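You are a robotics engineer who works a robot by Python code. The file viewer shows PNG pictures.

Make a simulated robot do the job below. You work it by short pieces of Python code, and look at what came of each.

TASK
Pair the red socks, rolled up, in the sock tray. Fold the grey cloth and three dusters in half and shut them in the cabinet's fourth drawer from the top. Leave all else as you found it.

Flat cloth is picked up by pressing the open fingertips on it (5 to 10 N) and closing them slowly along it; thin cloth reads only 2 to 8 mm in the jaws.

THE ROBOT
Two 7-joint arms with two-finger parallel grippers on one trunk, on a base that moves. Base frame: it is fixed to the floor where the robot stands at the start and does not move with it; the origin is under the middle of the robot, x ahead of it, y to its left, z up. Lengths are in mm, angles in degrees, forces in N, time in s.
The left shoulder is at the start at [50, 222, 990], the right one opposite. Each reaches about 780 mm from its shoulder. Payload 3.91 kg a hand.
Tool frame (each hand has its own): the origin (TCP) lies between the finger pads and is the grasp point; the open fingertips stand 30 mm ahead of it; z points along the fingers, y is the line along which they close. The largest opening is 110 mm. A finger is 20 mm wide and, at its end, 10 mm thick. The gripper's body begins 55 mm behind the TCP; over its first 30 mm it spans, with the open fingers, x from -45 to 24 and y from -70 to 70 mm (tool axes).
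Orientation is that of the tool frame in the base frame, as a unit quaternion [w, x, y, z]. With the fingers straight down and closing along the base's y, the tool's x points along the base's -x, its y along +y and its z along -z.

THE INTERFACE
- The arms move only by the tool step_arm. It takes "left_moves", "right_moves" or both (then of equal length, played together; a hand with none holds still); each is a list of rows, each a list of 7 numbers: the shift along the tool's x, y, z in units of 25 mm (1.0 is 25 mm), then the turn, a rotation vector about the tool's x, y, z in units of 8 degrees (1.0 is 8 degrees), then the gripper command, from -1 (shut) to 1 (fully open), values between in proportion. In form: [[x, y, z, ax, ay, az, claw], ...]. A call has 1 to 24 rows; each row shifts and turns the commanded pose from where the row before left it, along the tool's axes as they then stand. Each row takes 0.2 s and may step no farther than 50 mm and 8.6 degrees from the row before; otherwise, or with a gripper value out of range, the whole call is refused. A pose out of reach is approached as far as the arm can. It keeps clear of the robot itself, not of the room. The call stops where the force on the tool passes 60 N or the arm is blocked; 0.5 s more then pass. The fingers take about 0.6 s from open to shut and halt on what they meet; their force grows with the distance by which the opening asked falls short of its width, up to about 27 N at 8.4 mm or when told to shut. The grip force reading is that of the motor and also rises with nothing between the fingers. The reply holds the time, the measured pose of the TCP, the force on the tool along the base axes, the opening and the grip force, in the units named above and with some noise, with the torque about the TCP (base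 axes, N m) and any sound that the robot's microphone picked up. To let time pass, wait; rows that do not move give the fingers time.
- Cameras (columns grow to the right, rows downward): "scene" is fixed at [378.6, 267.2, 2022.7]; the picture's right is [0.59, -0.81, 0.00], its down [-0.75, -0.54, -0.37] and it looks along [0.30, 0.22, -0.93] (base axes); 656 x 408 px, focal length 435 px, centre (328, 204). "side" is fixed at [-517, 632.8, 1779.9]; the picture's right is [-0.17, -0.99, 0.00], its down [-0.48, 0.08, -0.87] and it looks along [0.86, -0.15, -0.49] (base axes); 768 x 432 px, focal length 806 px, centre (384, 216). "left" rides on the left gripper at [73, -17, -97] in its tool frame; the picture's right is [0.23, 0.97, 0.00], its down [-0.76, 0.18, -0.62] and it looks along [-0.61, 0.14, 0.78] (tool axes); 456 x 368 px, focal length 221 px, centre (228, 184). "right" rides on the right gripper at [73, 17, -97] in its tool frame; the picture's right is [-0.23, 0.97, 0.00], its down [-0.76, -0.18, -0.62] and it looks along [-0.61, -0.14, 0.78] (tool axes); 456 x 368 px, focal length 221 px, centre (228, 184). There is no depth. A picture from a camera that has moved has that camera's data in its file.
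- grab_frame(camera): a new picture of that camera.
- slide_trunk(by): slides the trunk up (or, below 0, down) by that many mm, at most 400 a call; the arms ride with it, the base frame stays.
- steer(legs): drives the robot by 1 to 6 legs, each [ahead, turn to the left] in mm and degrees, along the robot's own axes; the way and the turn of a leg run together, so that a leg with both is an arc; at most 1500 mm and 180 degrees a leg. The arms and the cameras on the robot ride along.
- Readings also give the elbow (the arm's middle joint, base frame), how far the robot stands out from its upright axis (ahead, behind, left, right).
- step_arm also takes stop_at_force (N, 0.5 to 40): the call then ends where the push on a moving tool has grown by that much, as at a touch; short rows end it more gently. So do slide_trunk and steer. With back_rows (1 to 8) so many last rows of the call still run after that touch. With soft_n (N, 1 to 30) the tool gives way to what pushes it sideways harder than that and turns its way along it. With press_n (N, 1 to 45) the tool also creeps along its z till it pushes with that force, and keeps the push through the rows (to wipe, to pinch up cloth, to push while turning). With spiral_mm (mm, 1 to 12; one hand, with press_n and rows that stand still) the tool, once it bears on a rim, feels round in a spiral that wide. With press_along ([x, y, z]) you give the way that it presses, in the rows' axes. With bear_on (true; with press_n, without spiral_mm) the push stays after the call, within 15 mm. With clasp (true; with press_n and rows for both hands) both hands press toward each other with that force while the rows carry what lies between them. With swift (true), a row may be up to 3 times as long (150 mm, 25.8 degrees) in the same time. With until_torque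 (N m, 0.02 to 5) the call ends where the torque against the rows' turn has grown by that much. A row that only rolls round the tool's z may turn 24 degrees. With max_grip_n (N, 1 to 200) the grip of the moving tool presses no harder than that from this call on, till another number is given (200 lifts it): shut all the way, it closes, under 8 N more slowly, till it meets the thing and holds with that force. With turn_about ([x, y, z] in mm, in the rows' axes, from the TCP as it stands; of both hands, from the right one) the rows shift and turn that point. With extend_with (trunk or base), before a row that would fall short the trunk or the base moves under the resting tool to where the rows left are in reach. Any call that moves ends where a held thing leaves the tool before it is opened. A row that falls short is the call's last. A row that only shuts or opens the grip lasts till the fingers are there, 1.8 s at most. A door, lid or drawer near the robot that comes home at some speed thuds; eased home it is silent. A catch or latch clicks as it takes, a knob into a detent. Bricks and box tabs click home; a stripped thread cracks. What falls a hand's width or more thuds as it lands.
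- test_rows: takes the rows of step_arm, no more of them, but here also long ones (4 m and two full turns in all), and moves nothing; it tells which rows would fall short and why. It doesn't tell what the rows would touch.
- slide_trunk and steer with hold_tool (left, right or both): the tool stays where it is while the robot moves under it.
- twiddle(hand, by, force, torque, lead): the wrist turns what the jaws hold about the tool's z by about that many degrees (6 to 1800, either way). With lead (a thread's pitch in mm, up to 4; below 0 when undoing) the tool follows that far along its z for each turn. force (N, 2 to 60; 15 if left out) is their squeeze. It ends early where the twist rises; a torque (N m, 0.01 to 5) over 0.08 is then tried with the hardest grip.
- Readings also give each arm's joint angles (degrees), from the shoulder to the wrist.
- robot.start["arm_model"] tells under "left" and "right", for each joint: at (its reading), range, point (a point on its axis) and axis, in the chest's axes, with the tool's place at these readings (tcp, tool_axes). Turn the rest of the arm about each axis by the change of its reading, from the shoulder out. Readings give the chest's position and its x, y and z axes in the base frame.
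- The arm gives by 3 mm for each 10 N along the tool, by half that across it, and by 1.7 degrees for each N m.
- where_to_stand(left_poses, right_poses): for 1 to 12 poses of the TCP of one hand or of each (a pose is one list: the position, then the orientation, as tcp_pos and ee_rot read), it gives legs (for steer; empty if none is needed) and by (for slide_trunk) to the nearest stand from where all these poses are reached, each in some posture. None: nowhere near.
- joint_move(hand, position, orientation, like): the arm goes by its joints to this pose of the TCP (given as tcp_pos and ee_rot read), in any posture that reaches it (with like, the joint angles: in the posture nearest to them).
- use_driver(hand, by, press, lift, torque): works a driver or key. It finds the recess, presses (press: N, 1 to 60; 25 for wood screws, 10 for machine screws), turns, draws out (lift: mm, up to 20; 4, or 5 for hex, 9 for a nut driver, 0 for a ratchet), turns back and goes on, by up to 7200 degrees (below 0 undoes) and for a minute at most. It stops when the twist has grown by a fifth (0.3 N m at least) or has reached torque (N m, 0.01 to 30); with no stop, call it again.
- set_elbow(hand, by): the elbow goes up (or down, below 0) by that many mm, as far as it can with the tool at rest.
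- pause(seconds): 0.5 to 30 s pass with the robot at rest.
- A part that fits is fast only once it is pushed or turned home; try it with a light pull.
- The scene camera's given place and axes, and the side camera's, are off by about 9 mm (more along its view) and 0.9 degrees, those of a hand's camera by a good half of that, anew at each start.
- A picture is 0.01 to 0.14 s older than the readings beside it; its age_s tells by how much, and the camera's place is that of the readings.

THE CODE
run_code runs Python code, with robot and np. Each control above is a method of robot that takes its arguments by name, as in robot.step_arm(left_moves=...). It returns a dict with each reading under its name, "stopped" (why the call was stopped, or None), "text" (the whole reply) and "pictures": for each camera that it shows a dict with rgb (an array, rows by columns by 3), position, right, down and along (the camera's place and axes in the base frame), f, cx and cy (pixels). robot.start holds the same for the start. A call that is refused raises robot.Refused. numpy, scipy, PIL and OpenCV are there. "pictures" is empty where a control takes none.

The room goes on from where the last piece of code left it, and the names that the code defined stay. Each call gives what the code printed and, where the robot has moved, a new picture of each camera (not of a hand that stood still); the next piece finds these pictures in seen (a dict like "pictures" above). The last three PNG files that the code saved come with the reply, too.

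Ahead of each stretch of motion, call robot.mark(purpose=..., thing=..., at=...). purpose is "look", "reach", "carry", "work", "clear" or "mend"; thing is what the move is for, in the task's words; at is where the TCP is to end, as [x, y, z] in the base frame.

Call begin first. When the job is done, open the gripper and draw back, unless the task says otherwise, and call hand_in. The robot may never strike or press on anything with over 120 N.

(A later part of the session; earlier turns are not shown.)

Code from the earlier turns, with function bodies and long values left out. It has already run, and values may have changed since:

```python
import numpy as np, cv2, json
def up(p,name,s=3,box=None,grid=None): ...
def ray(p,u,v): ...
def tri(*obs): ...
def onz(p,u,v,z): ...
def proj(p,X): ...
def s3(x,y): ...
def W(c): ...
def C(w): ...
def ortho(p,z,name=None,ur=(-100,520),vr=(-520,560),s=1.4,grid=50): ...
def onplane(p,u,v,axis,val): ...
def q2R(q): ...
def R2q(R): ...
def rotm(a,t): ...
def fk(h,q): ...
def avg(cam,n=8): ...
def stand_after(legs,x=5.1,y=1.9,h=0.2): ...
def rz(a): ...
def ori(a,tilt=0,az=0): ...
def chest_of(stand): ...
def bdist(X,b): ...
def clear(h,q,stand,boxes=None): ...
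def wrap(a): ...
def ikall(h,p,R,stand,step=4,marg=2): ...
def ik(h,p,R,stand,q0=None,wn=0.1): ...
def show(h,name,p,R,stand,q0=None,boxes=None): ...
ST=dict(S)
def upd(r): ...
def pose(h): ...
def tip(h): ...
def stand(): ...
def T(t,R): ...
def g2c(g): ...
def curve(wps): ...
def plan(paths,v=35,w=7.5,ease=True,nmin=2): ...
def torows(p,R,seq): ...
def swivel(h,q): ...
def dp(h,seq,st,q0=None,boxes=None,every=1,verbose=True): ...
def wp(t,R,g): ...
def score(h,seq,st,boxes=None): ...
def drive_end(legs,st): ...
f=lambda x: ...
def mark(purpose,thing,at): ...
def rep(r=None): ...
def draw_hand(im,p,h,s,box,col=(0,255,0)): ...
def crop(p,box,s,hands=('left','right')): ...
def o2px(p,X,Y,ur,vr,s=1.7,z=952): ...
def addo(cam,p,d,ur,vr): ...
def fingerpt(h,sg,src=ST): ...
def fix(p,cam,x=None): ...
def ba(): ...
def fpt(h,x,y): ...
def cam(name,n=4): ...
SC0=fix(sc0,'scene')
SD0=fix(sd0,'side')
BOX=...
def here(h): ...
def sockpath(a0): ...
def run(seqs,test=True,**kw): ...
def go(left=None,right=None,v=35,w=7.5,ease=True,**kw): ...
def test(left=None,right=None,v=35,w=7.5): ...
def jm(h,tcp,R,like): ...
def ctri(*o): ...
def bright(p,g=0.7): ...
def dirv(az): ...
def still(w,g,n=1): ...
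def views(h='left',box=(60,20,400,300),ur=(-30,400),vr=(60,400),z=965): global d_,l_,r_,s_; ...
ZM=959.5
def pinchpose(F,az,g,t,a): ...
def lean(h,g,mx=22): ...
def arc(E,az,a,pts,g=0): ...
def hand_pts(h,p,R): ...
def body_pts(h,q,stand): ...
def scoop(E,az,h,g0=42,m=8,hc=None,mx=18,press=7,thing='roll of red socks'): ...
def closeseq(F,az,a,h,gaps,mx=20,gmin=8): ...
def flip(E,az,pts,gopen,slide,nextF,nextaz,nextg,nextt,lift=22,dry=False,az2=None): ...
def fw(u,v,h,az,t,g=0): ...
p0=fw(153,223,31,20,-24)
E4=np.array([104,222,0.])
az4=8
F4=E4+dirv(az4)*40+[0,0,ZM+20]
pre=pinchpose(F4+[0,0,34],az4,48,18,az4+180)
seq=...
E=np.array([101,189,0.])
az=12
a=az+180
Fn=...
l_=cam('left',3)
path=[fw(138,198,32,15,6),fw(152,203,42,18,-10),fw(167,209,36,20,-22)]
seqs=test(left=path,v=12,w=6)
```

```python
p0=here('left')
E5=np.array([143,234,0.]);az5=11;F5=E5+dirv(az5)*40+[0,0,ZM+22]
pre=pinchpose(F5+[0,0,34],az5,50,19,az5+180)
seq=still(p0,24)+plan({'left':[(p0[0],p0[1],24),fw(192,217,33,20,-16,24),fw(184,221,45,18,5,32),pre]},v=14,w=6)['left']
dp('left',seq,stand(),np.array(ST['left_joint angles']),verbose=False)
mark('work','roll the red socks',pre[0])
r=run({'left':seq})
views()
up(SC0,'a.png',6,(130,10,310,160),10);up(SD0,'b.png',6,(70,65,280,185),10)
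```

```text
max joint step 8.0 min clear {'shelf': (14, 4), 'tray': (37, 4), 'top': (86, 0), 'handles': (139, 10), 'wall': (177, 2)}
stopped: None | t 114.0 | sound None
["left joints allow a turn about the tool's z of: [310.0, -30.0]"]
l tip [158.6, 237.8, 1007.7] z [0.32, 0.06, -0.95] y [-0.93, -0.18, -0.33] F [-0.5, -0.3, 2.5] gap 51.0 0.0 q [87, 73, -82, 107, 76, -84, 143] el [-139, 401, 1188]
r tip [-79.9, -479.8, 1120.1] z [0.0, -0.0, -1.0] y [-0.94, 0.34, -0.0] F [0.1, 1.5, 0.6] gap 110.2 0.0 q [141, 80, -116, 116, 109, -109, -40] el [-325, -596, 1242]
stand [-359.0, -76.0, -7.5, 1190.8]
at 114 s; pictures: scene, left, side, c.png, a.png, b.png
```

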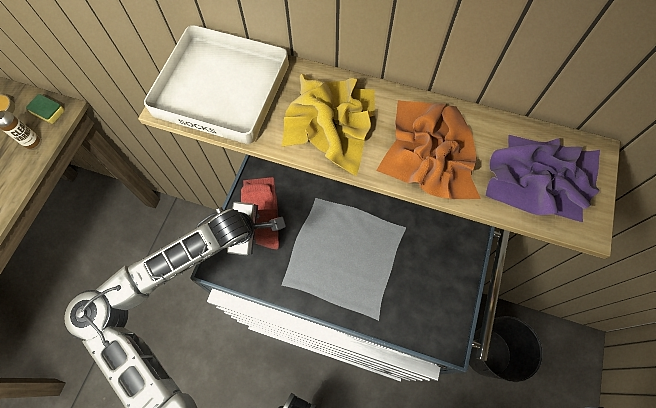

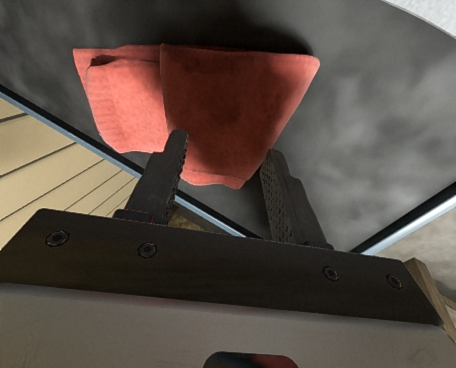

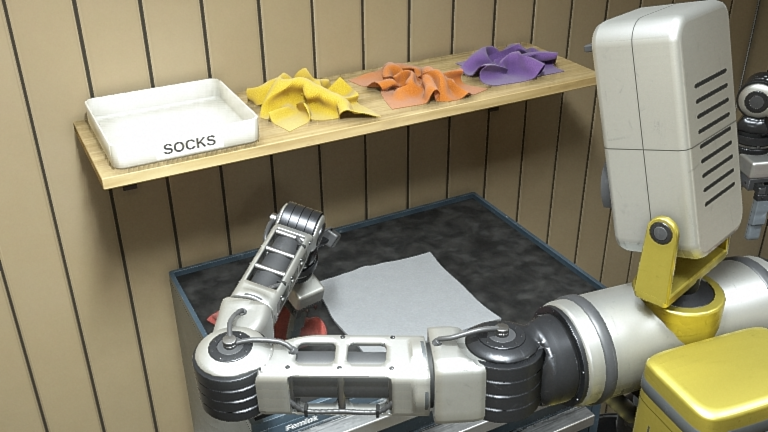

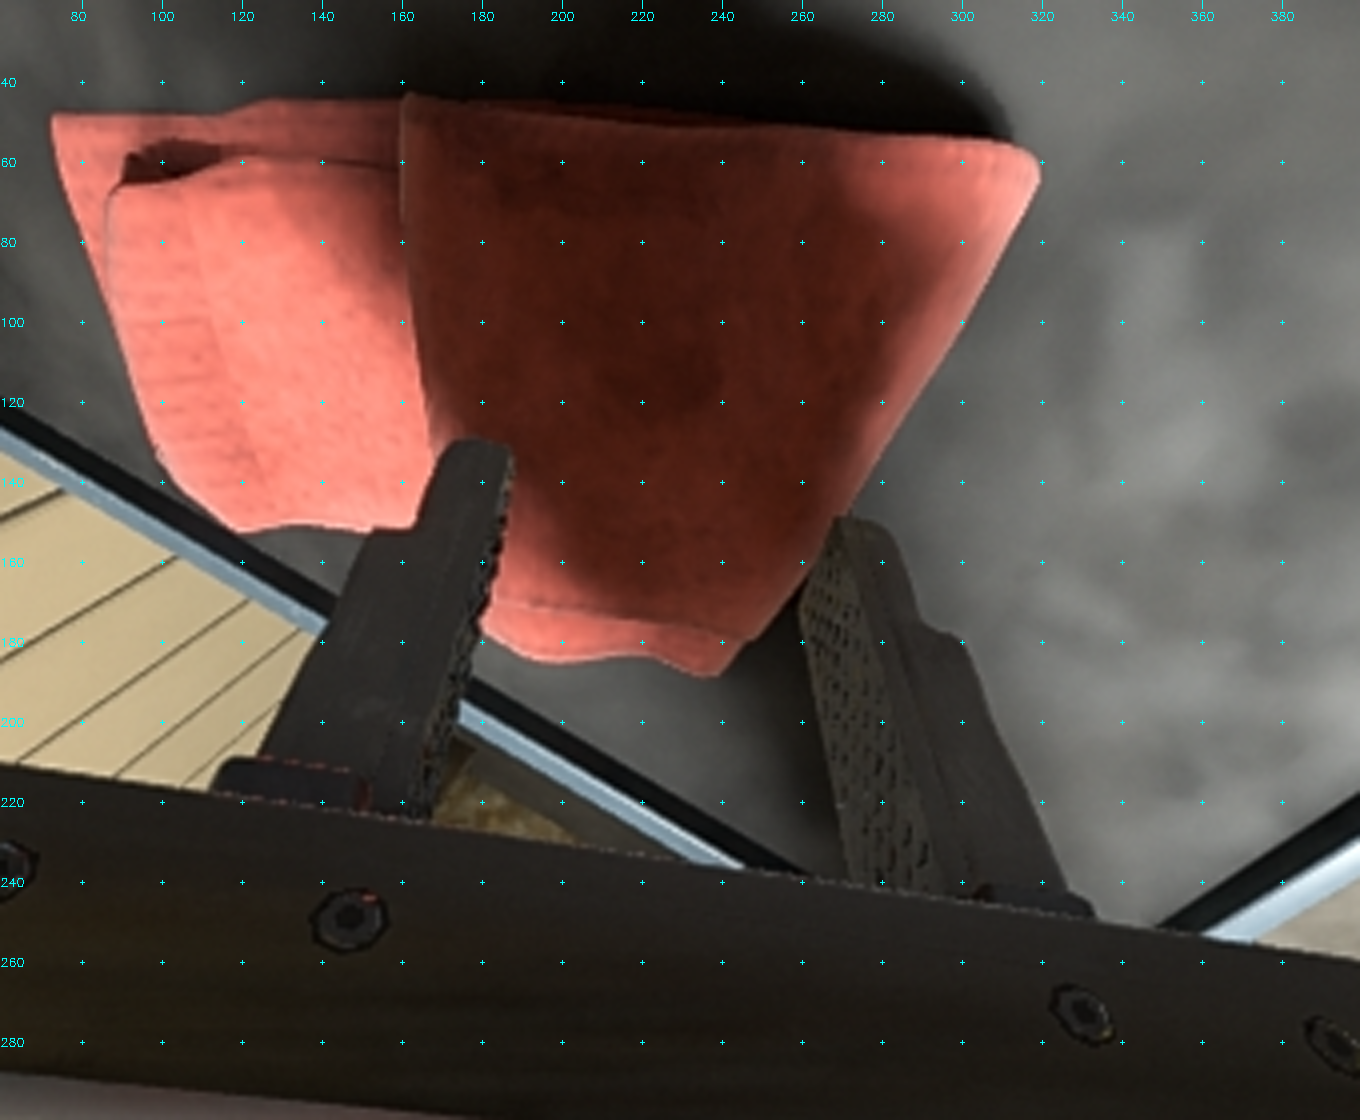

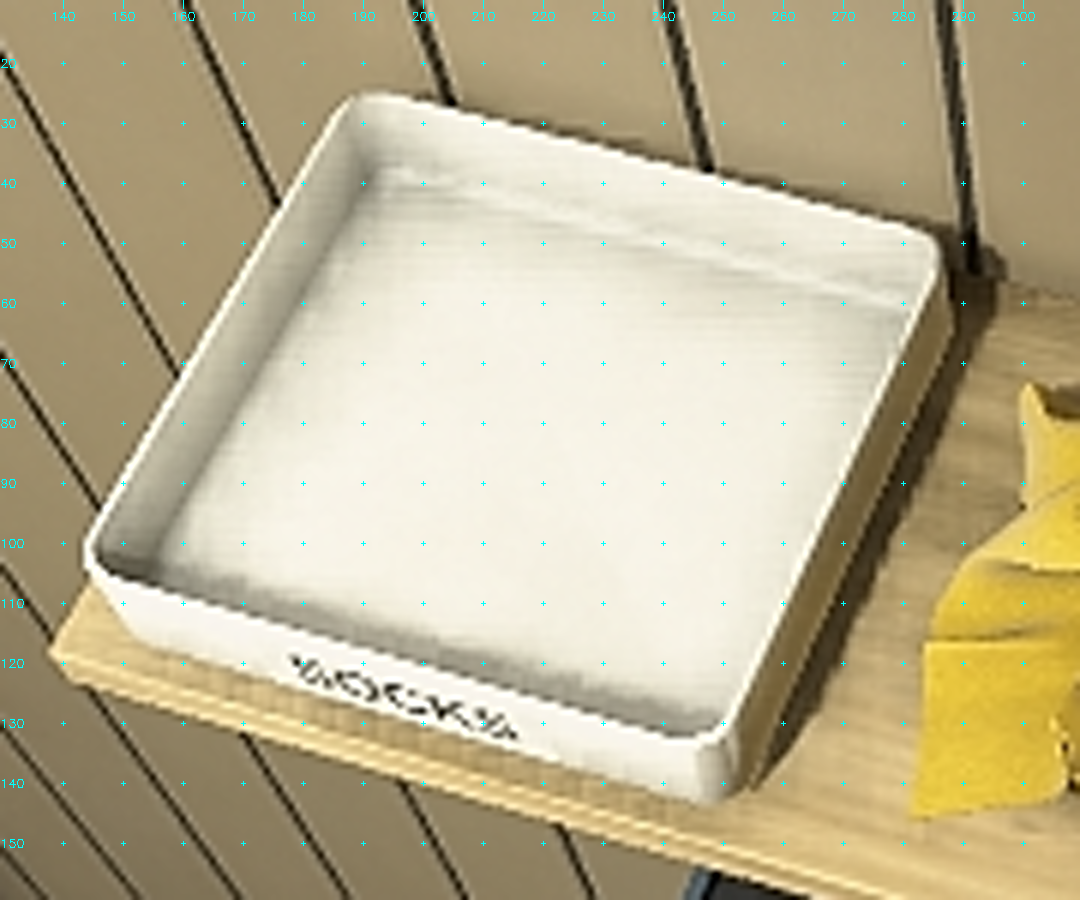

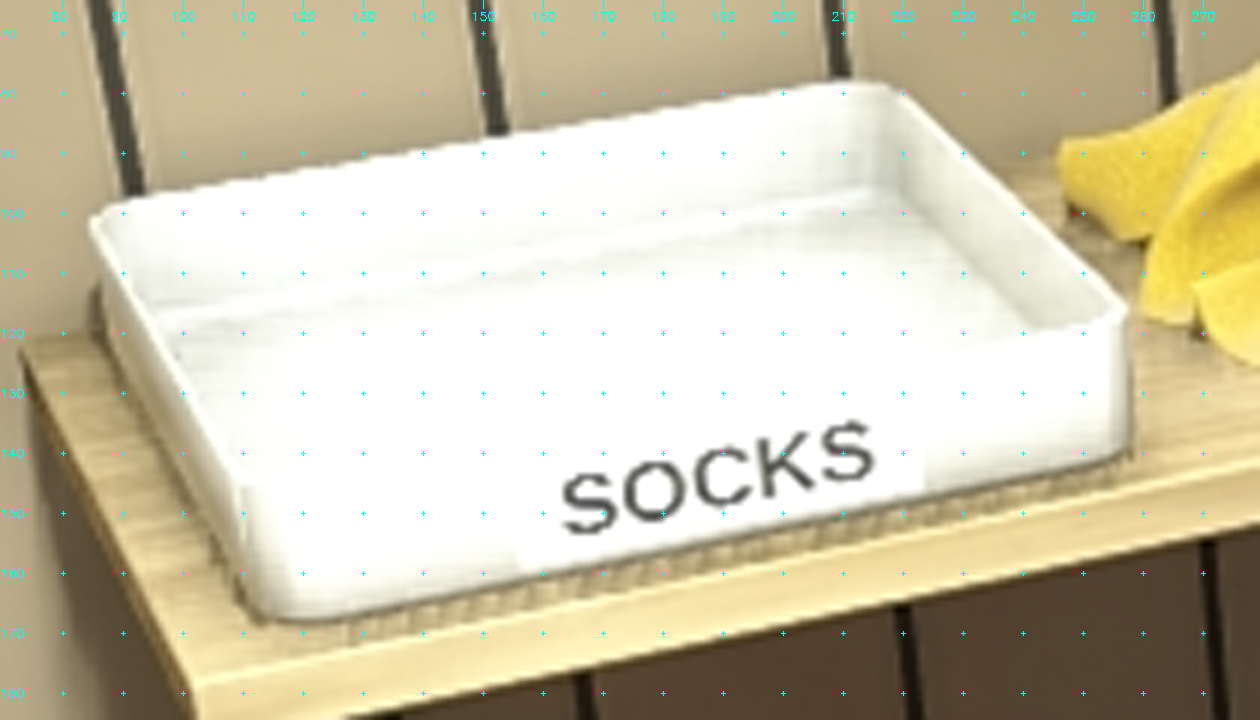

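```python
for n,(u,v,z) in dict(RR=(319,62,968),RM=(284,125,968),RL=(248,178,968),FR=(161,43,976),FM=(165,120,979),FL=(178,168,979),cuffR=(73,49,962)).items(): print(n,C(onz(l_,u,v,z)).round(1))
ortho(l_,970,'a.png',(80,340),(130,350),4,25)
print('tray rim',ctri((SC0,250,133),(SD0,256,118)),ctri((SC0,284,49),(SD0,216,79)),ctri((SC0,189,26),(SD0,86,100)))
for n,(u,v) in dict(FL=(143,103),FR=(251,135),BR=(287,49),BL=(188,24)).items(): print(n,C(onz(SC0,u,v,1326)).round())
print(onplane(SD0,257,117,0,245),onplane(SD0,258,141,0,245))
```

```text
RR [137.1 173.  968. ]
RM [133.8 217.1 968. ]
RL [134.6 274.3 968. ]
FR [236.2 208.6 976. ]
FM [218.4 258.8 979. ]
FL [194.8 296.7 979. ]
cuffR [322.4 254.6 962. ]
tray rim (array([ 243.,  223., 1325.]), [1.0, 1.0]) (array([ 438.,  226., 1329.]), [2.6, 2.6]) (array([ 439.,  435., 1328.]), [0.6, 0.6])
FL [ 241.  438. 1326.]
FR [ 238.  218. 1326.]
BR [ 444.  223. 1326.]
BL [ 444.  440. 1326.]
[ 245.   221.  1326.2] [ 245.   222.8 1287.3]
at 114 s; pictures: a.png
```

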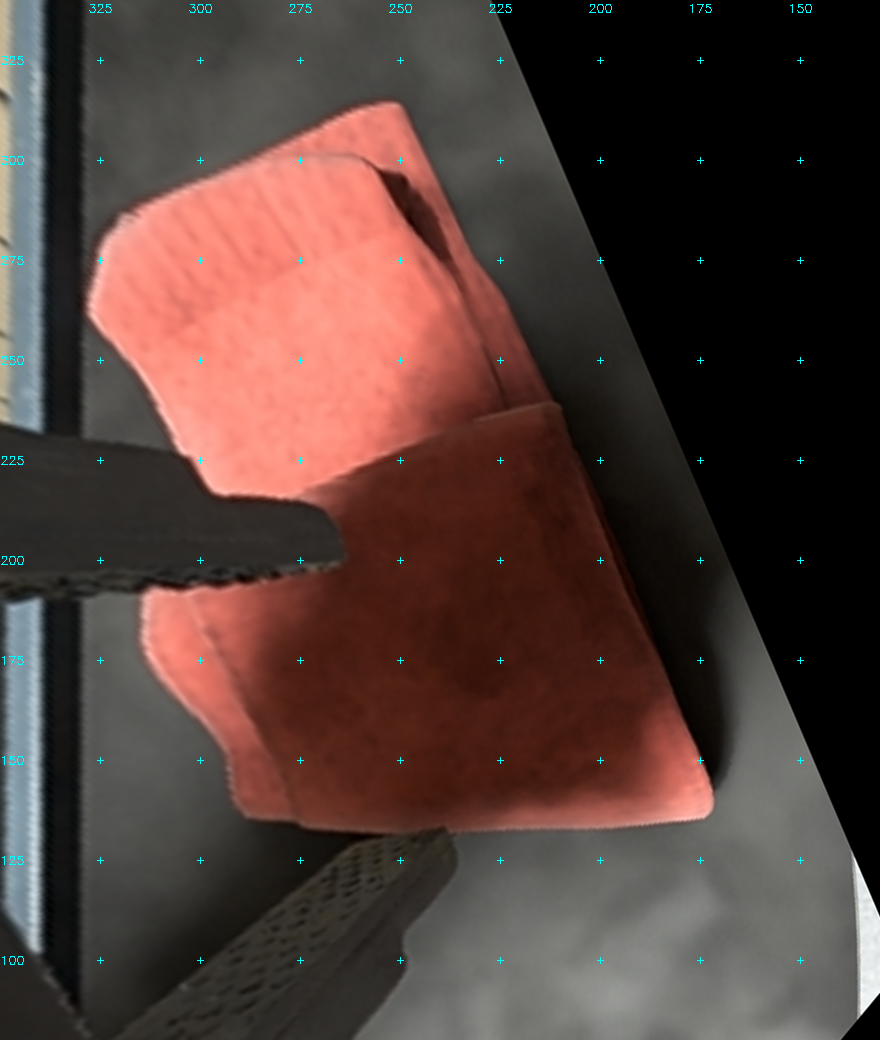

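```python
E=np.array([134,235,0.]);az=12;a=az+180
Fn=scoop(E,az,20,g0=56,m=10,mx=20)
if ST['left_wrist_force'][2]<4.5:
    r=robot.step_arm(left_moves=[[0,0,0,0,0,0,g2c(56)]]*3,press_n=7);rep(r);p,R=pose('left');Fn=tip('left')-R[:,1]*56/2
mark('work','roll the red socks',pose('left')[0])
r=run({'left':closeseq(Fn,az,a,20,[50,44,38,32,26,20,14,0,0],25,15)},press_n=7)
l_=cam('left',3);up(l_,'c.png',4,(60,20,400,300),20)
```

```text
stopped: None | t 115.5 | sound None
["left joints allow a turn about the tool's z of: [310.0, -20.0]"]
l tip [153.2, 238.8, 972.1] z [0.3, 0.07, -0.95] y [-0.93, -0.2, -0.3] F [-0.7, 1.2, 4.4] gap 56.8 0.0 q [83, 73, -83, 108, 74, -80, 145] el [-141, 401, 1180]
r tip [-79.9, -479.8, 1120.2] z [0.01, -0.0, -1.0] y [-0.94, 0.34, -0.01] F [-0.0, 1.6, 0.6] gap 110.2 0.0 q [141, 80, -116, 116, 109, -109, -40] el [-325, -596, 1242]
stand [-359.1, -76.0, -7.5, 1190.8]
stopped: None | t 116.4 | sound None
["left joints allow a turn about the tool's z of: [310.0, -20.0]"]
l tip [153.8, 239.2, 971.7] z [0.3, 0.07, -0.95] y [-0.93, -0.2, -0.3] F [-2.1, 1.4, 6.4] gap 56.8 0.1 q [83, 73, -83, 107, 74, -80, 145] el [-141, 401, 1180]
r tip [-80.0, -479.8, 1120.2] z [0.01, -0.0, -1.0] y [-0.94, 0.34, -0.01] F [-0.0, 1.6, 0.6] gap 110.2 0.1 q [141, 80, -116, 116, 109, -109, -40] el [-325, -596, 1242]
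stand [-359.4, -76.1, -7.5, 1190.8]
front edge [179.9 244.8 980.2] moment [0.02, -0.36, 0.02]
stopped: None | t 119.2 | sound None
["left joints allow a turn about the tool's z of: [320.0, -20.0]"]
l tip [174.6, 243.9, 972.4] z [0.41, 0.09, -0.91] y [-0.89, -0.18, -0.42] F [-1.4, 0.5, 5.7] gap 8.8 26.8 q [81, 74, -83, 108, 66, -75, 147] el [-143, 402, 1177]
r tip [-80.2, -479.9, 1120.2] z [0.01, -0.0, -1.0] y [-0.94, 0.34, -0.01] F [0.1, 1.5, 0.6] gap 110.2 0.1 q [141, 80, -116, 116, 109, -109, -40] el [-325, -596, 1242]
stand [-359.4, -76.1, -7.5, 1190.8]
at 121 s; pictures: scene, left, side, c.png
```

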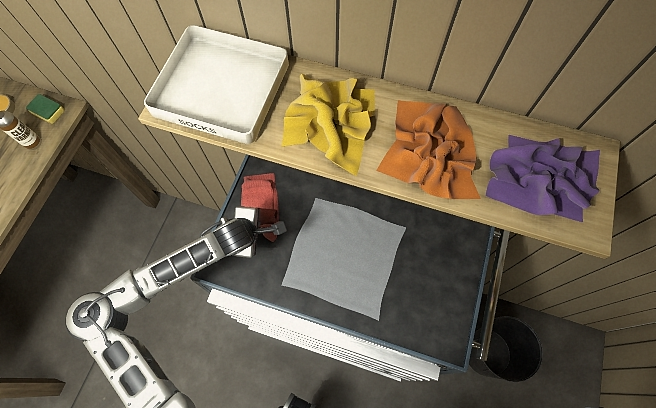

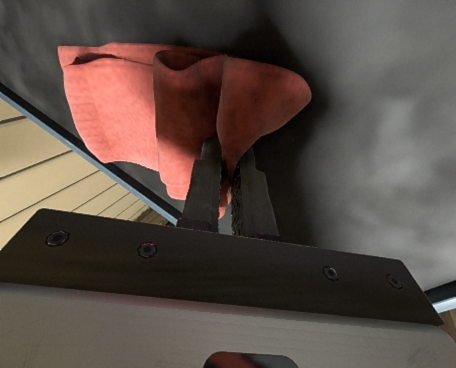

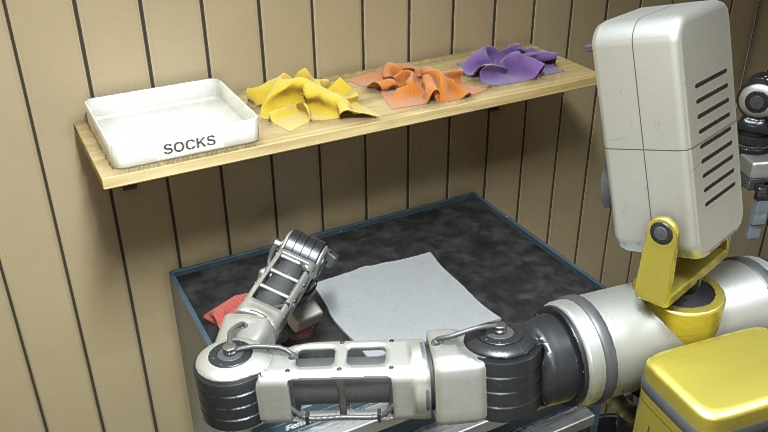

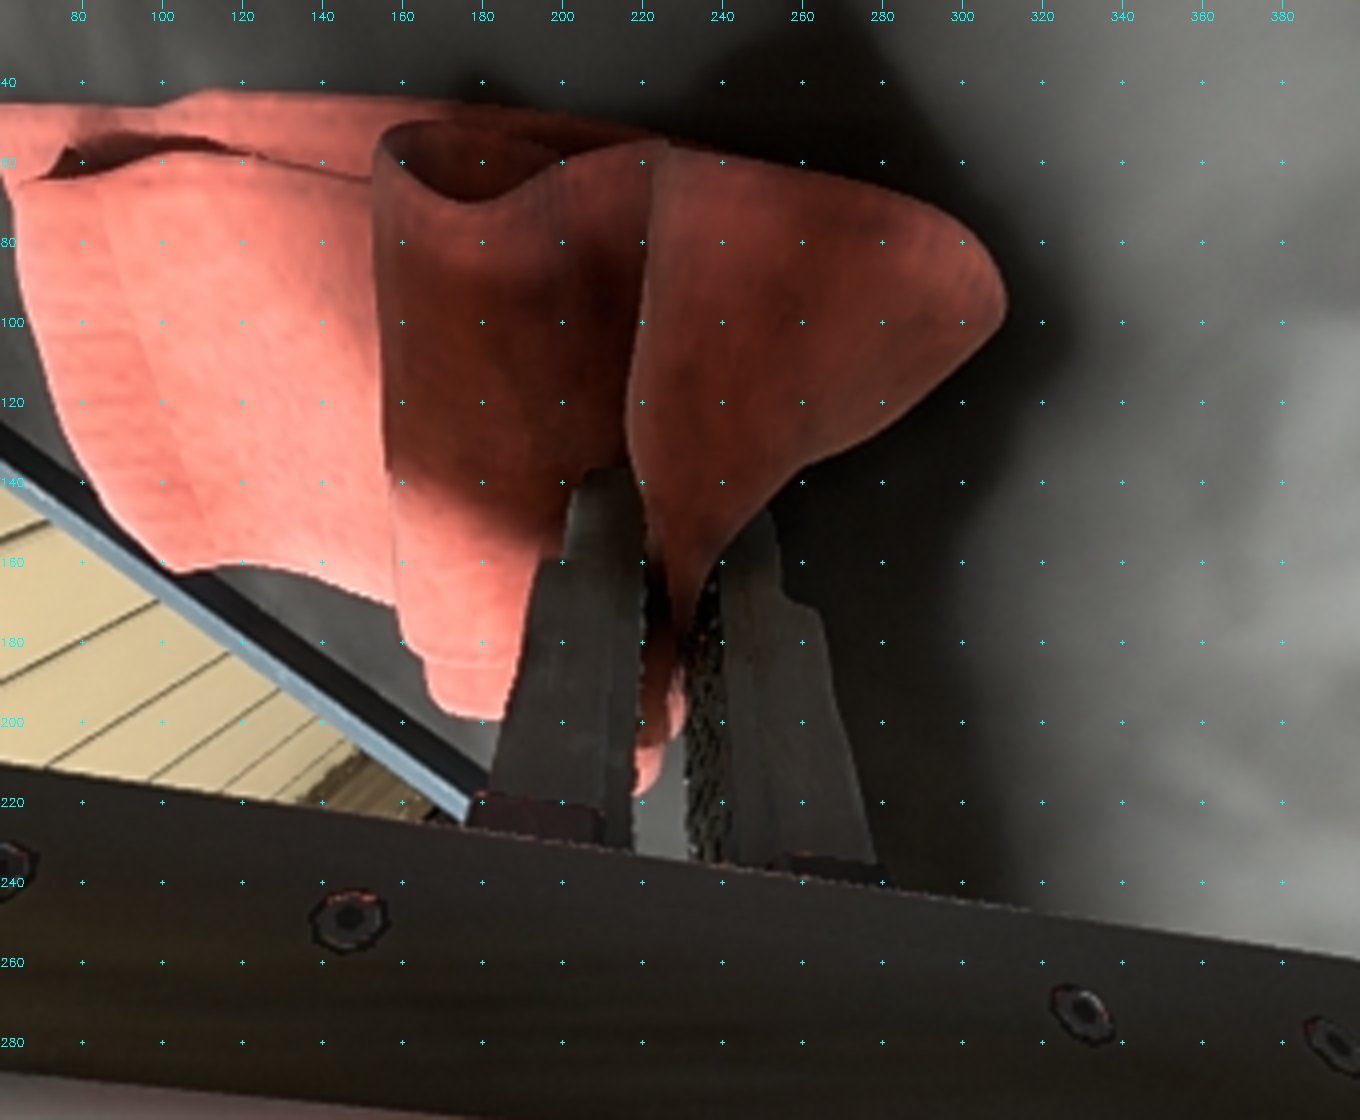

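```python
path=[fw(150,238,22,10,24),fw(84,222,24,8,22),fw(92,225,50,11,10),fw(120,236,62,17,-6),fw(152,250,38,24,-24)]
seqs=test(left=path,v=16,w=6)
dp('left',seqs['left'],stand(),np.array(ST['left_joint angles']),verbose=False)
mark('work','roll the red socks',path[-1][0])
r=run(seqs)
views()
```

```text
16 rows: every row is in reach
max joint step 10.0 min clear {'shelf': (13, 13), 'tray': (37, 13), 'top': (64, 0), 'handles': (95, 4), 'wall': (196, 15)}
stopped: None | t 129.2 | sound None
["left joints allow a turn about the tool's z of: [300.0, -40.0]"]
l tip [152.6, 249.2, 996.7] z [-0.37, -0.16, -0.91] y [-0.83, -0.37, 0.4] F [-2.5, -1.3, 2.6] gap 8.5 25.7 q [88, 51, -85, 56, 102, -111, 130] el [-51, 329, 1187]
r tip [-79.9, -479.8, 1120.2] z [0.01, -0.0, -1.0] y [-0.94, 0.34, -0.01] F [0.2, 1.5, 0.8] gap 110.2 0.2 q [141, 80, -116, 116, 109, -109, -40] el [-325, -596, 1242]
stand [-359.1, -76.0, -7.5, 1190.7]
at 131 s; pictures: scene, left, side, a.png, b.png, c.png
```

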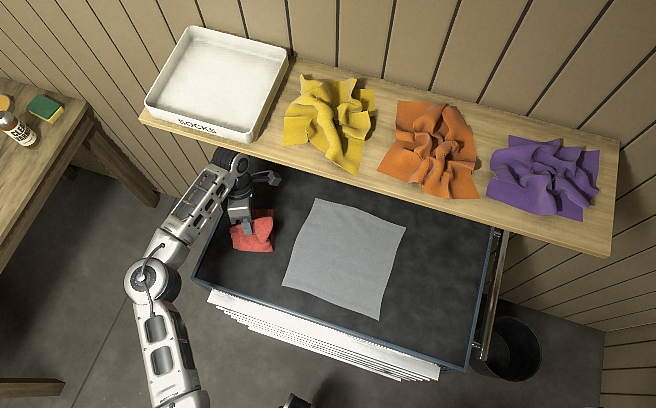

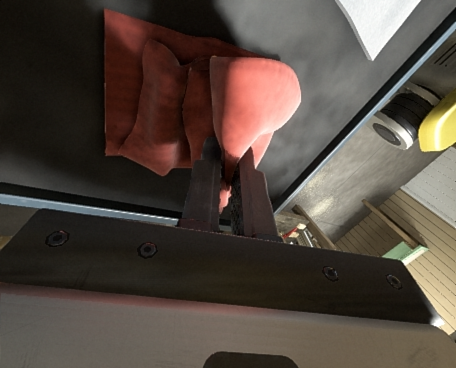

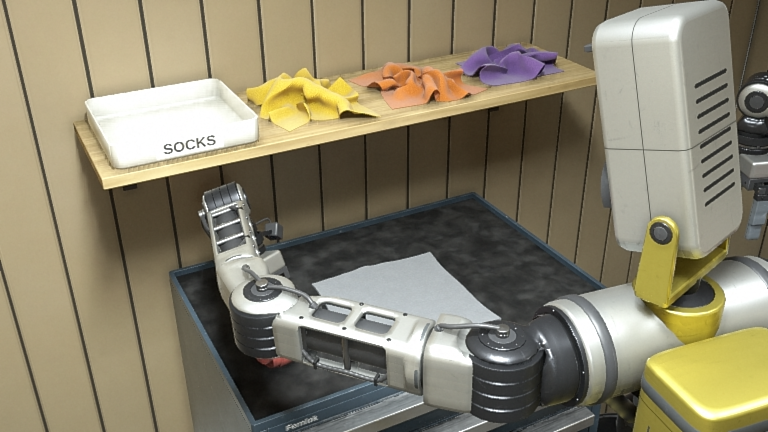

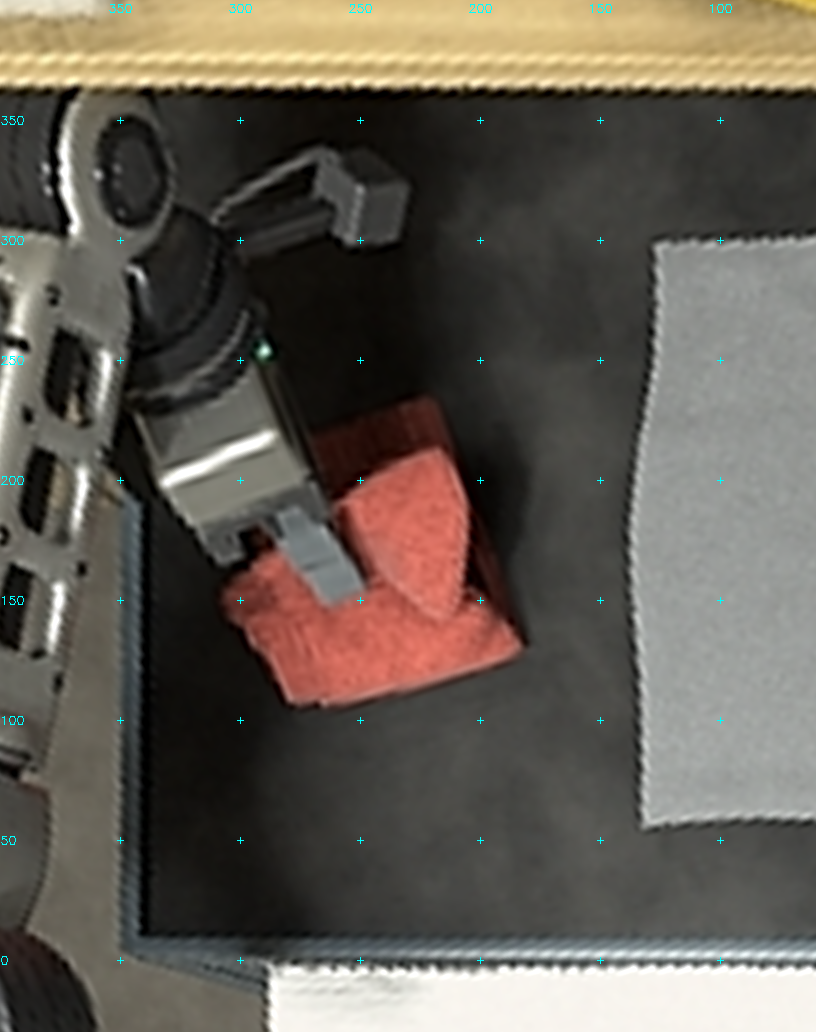

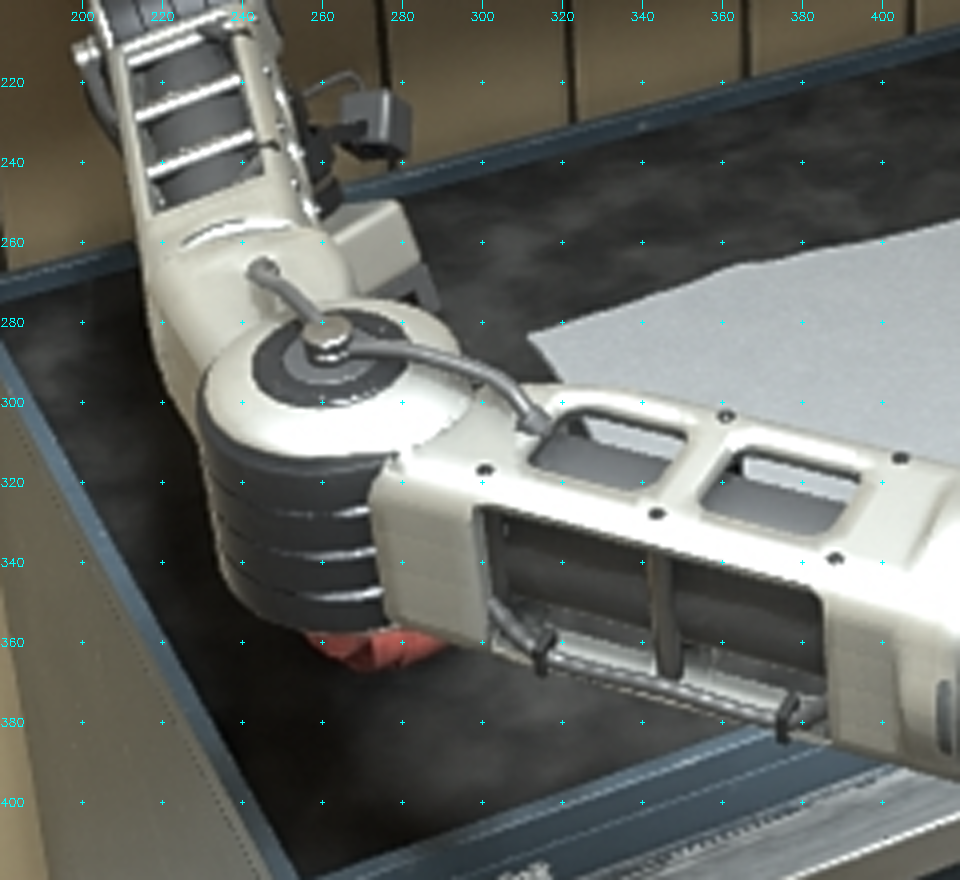

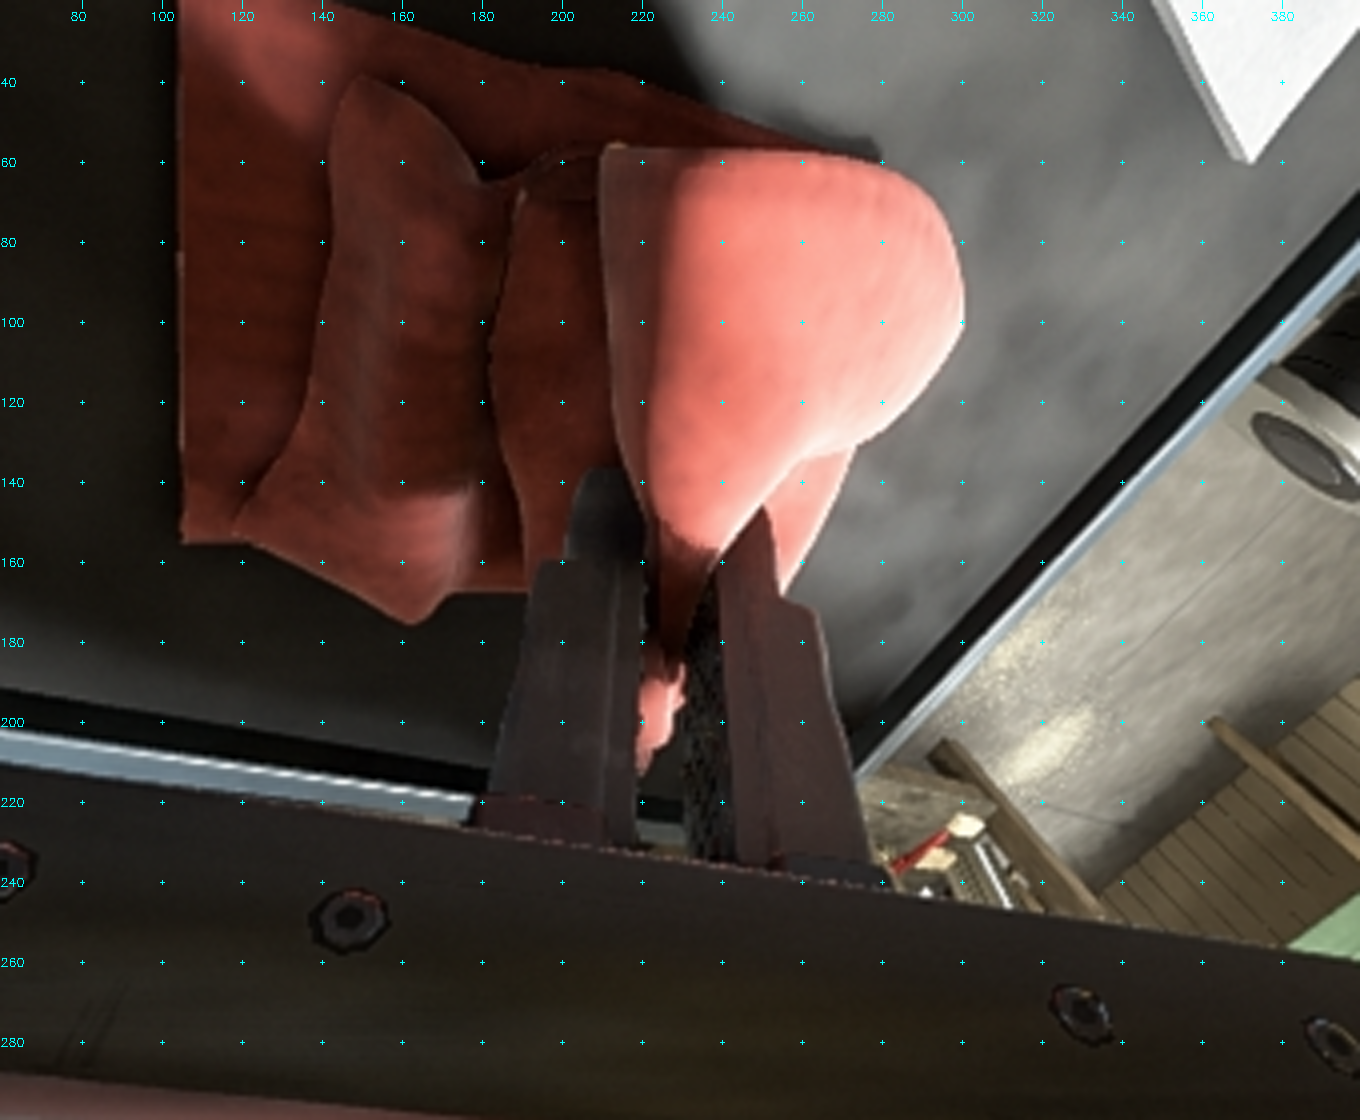

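```python
p0=here('left')
E6=np.array([117,232,0.]);az6=15;F6=E6+dirv(az6)*40+[0,0,ZM+26]
pre=pinchpose(F6+[0,0,36],az6,54,20,az6+180)
seq=still(p0,25)+plan({'left':[(p0[0],p0[1],25),fw(186,261,34,21,-16,25),fw(178,256,48,19,7,34),pre]},v=14,w=6)['left']
dp('left',seq,stand(),np.array(ST['left_joint angles']),verbose=False)
mark('work','roll the red socks',pre[0])
r=run({'left':seq})
views()
```

```text
max joint step 9.0 min clear {'shelf': (15, 5), 'tray': (39, 4), 'top': (86, 0), 'handles': (133, 12), 'wall': (183, 3)}
stopped: None | t 139.0 | sound None
["left joints allow a turn about the tool's z of: [320.0, -20.0]"]
l tip [130.4, 235.7, 1012.3] z [0.33, 0.09, -0.94] y [-0.91, -0.25, -0.34] F [-0.3, 0.3, 3.0] gap 52.4 0.0 q [89, 77, -83, 115, 75, -86, 151] el [-156, 409, 1191]
r tip [-79.9, -479.8, 1120.1] z [0.0, -0.0, -1.0] y [-0.94, 0.34, -0.0] F [0.6, 1.4, 0.2] gap 110.2 0.0 q [141, 80, -116, 116, 109, -109, -40] el [-325, -596, 1242]
stand [-359.0, -76.0, -7.5, 1190.7]
at 139 s; pictures: scene, left, side, a.png, b.png, c.png
```

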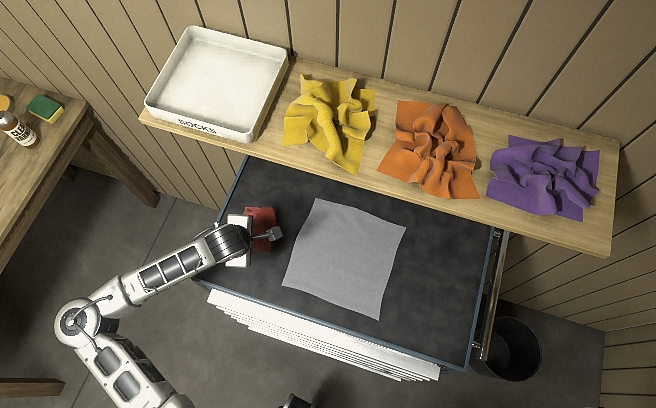

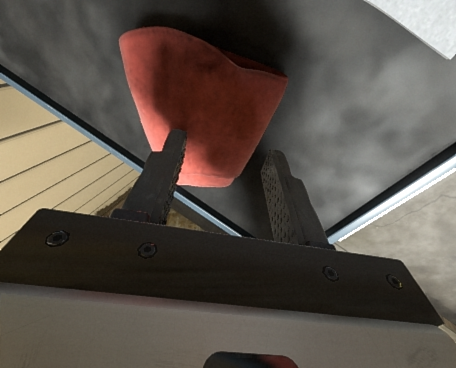

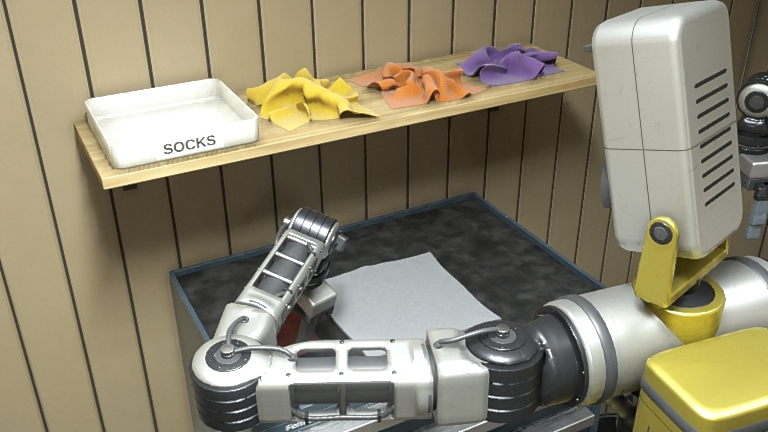

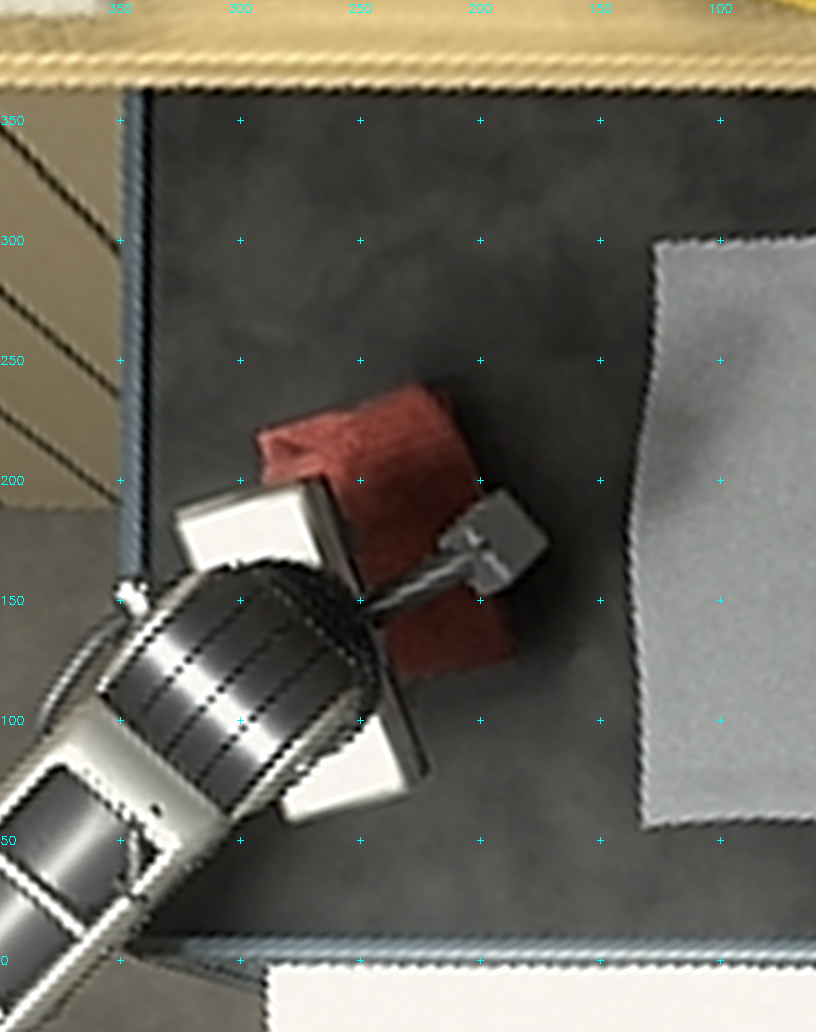

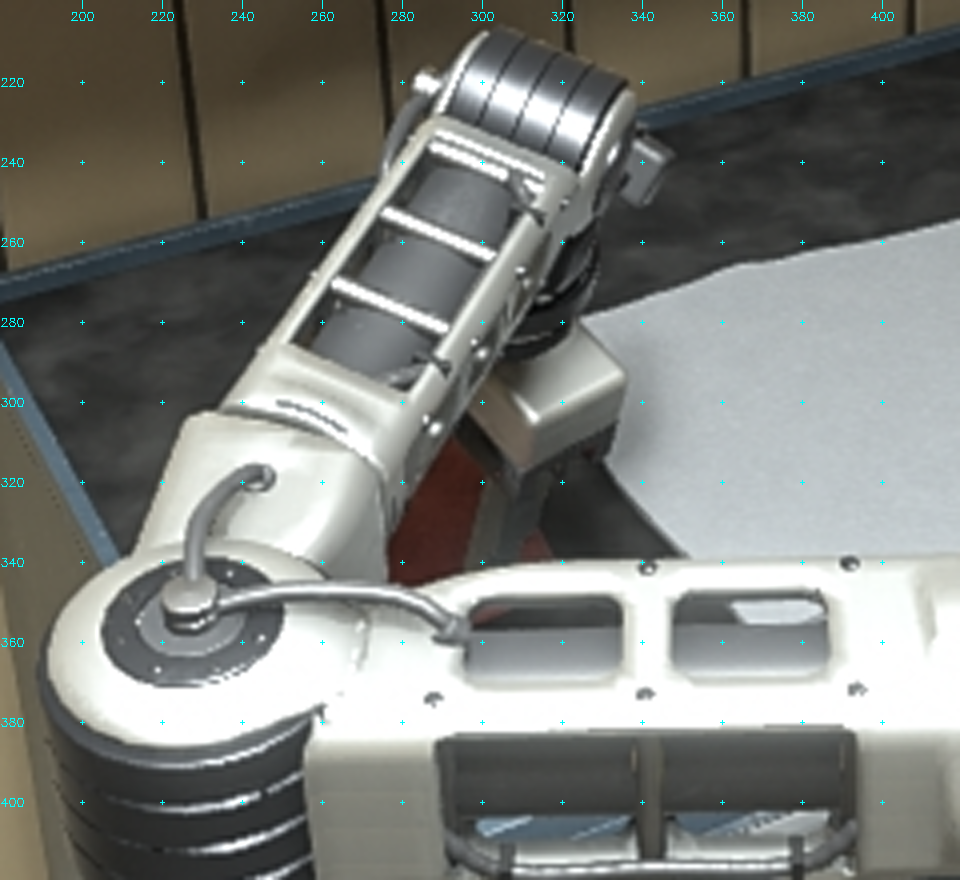

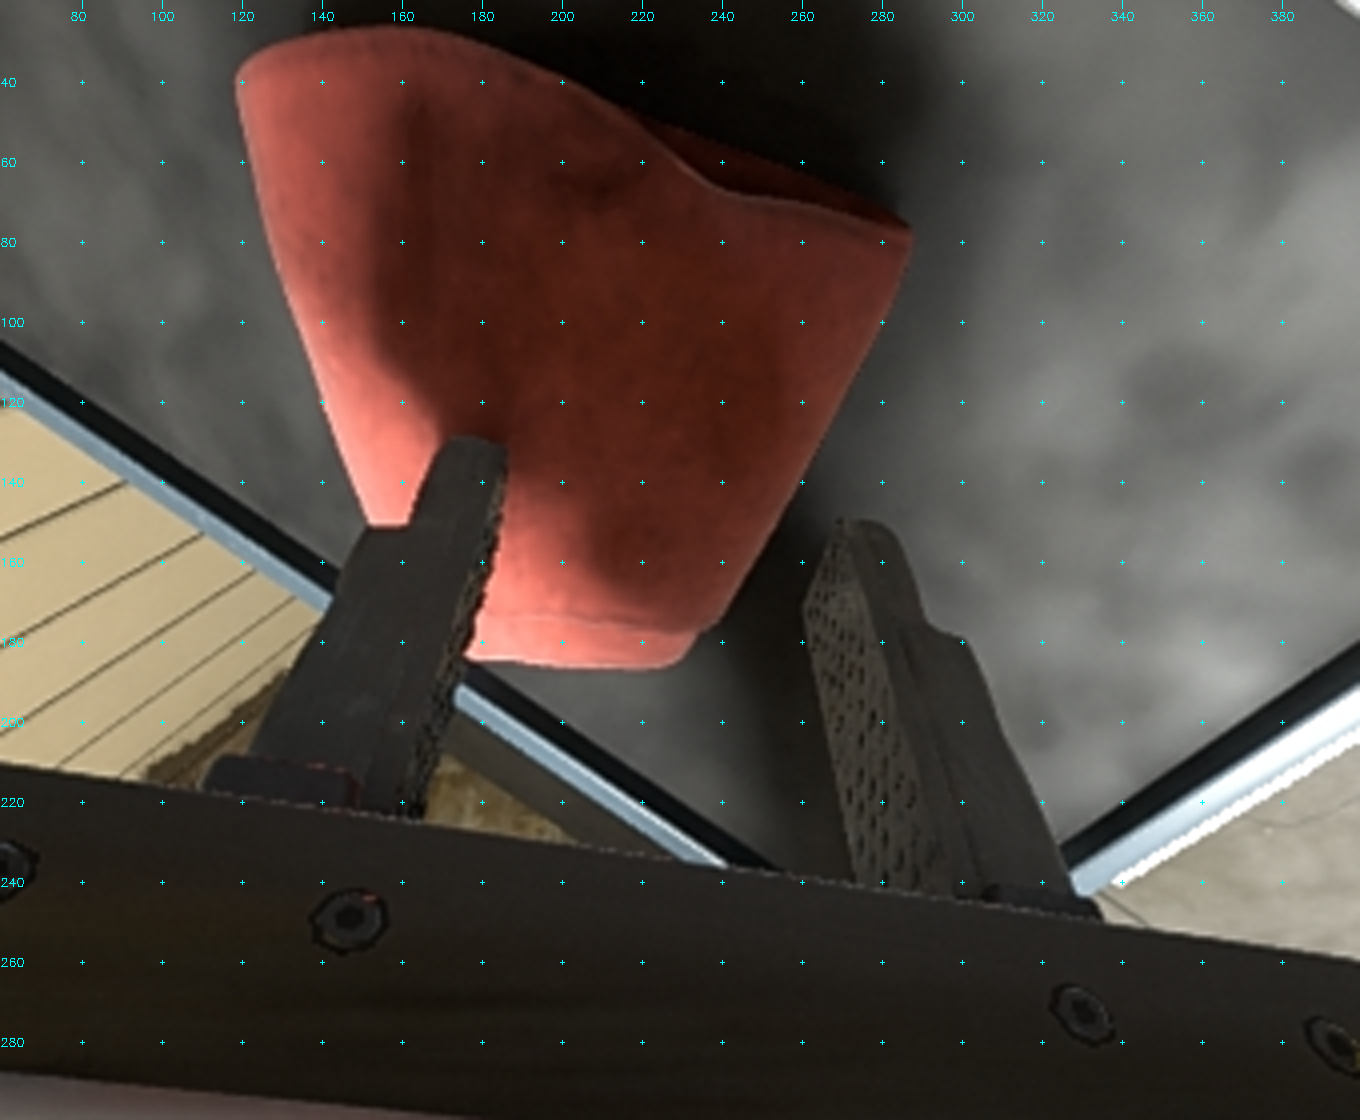

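```python
for n,(u,v,z) in dict(RR=(287,78,965),RM=(266,128,967),RL=(240,174,970),FR=(119,38,985),FL=(152,150,985)).items(): print(n,C(onz(l_,u,v,z)).round(1))
BOX['tray']=([239,220,1288],[444,439,1292]);BOX['trayF']=([238,220,1288],[244,439,1327]);BOX['trayL']=([238,434,1288],[444,440,1327]);BOX['trayR']=([238,219,1288],[444,225,1327])
def tw(u,v,z,t,g=0,az=14): return wp([u,v,z],ori(az,t,az),g)
carry=[fw(160,243,15,15,25),fw(140,245,90,10,25),wp([110,255,1200],ori(135,35,10),0),wp([125,280,1370],ori(65,48,12),0),tw(240,305,1410,52),tw(300,315,1365,48),tw(350,322,1340,45),tw(325,318,1328,42)]
seq=plan({'left':carry},v=30,w=7.5)['left']
for st in [(-359,-76,-7.5,1238),(-359,-76,-18,1238)]:
    print(st);dp('left',seq,st,np.array(ST['left_joint angles']),every=3)
```

```text
RR [125.7 188.1 965. ]
RM [117.4 225.  967. ]
RL [112.4 273.1 970. ]
FR [239.8 225.5 985. ]
FL [191.  295.9 985. ]
(-359, -76, -7.5, 1238)
0 [143, 240, 1019] [79, 76, -86, 113, 63, -72, 153] sw 92 {}
3 [120, 244, 1104] [79, 81, -70, 118, 72, -83, 139] sw 84 {}
6 [103, 247, 1161] [100, 83, -82, 122, 77, -88, 118] sw 82 {}
9 [94, 251, 1208] [126, 84, -100, 123, 79, -91, 96] sw 80 {}
12 [94, 256, 1269] [147, 81, -113, 120, 83, -93, 72] sw 78 {}
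15 [96, 263, 1325] [155, 77, -114, 114, 84, -95, 47] sw 76 {}
18 [100, 271, 1372] [160, 73, -115, 108, 85, -95, 22] sw 75 {}
21 [112, 279, 1401] [162, 70, -116, 102, 85, -93, -4] sw 76 {}
24 [149, 287, 1418] [155, 66, -112, 94, 82, -89, -29] sw 78 {}
27 [218, 299, 1428] [144, 57, -108, 77, 80, -82, -55] sw 83 {}
30 [290, 311, 1380] [132, 50, -106, 59, 82, -75, -62] sw 88 {'trayF': 44, 'trayR': 49}
33 [306, 313, 1350] [127, 46, -106, 51, 86, -76, -67] sw 90 {'trayF': 18, 'trayR': 29}
max joint step 22.0 min clear {'shelf': (56, 33), 'tray': (53, 33), 'top': (78, 0), 'handles': (111, 0), 'wall': (128, 32), 'trayF': (18, 33), 'trayL': (93, 32), 'trayR': (29, 33)}
(-359, -76, -18, 1238)
0 [143, 240, 1019] [69, 94, -80, 120, 63, -68, 155] sw 97 {}
3 [120, 244, 1104] [63, 102, -59, 125, 77, -76, 140] sw 92 {}
6 [103, 247, 1161] [66, 106, -50, 128, 82, -81, 117] sw 88 {}
9 [94, 251, 1208] [66, 108, -41, 129, 86, -85, 94] sw 84 {}
12 [94, 256, 1269] [58, 109, -24, 125, 89, -88, 70] sw 81 {}
15 [96, 263, 1325] [46, 115, -9, 119, 94, -86, 45] sw 84 {}
18 [100, 271, 1372] [40, 117, 1, 113, 95, -87, 20] sw 82 {}
21 [112, 279, 1401] [35, 119, 6, 107, 95, -85, -6] sw 83 {}
24 [149, 287, 1418] [25, 120, 12, 99, 93, -81, -30] sw 87 {}
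27 [218, 299, 1428] [5, 123, 22, 84, 92, -74, -54] sw 94 {}
30 [290, 311, 1380] [-15, 124, 28, 69, 96, -68, -60] sw 102 {'trayF': 44, 'trayR': 49}
33 [306, 313, 1350] [-23, 125, 31, 63, 100, -69, -64] sw 105 {'trayF': 18, 'trayR': 29}
max joint step 9.0 min clear {'shelf': (56, 33), 'tray': (52, 33), 'top': (78, 0), 'handles': (111, 0), 'wall': (128, 32), 'trayF': (18, 33), 'trayL': (92, 32), 'trayR': (29, 33)}
at 139 s; pictures: none, as the robot has not moved
```

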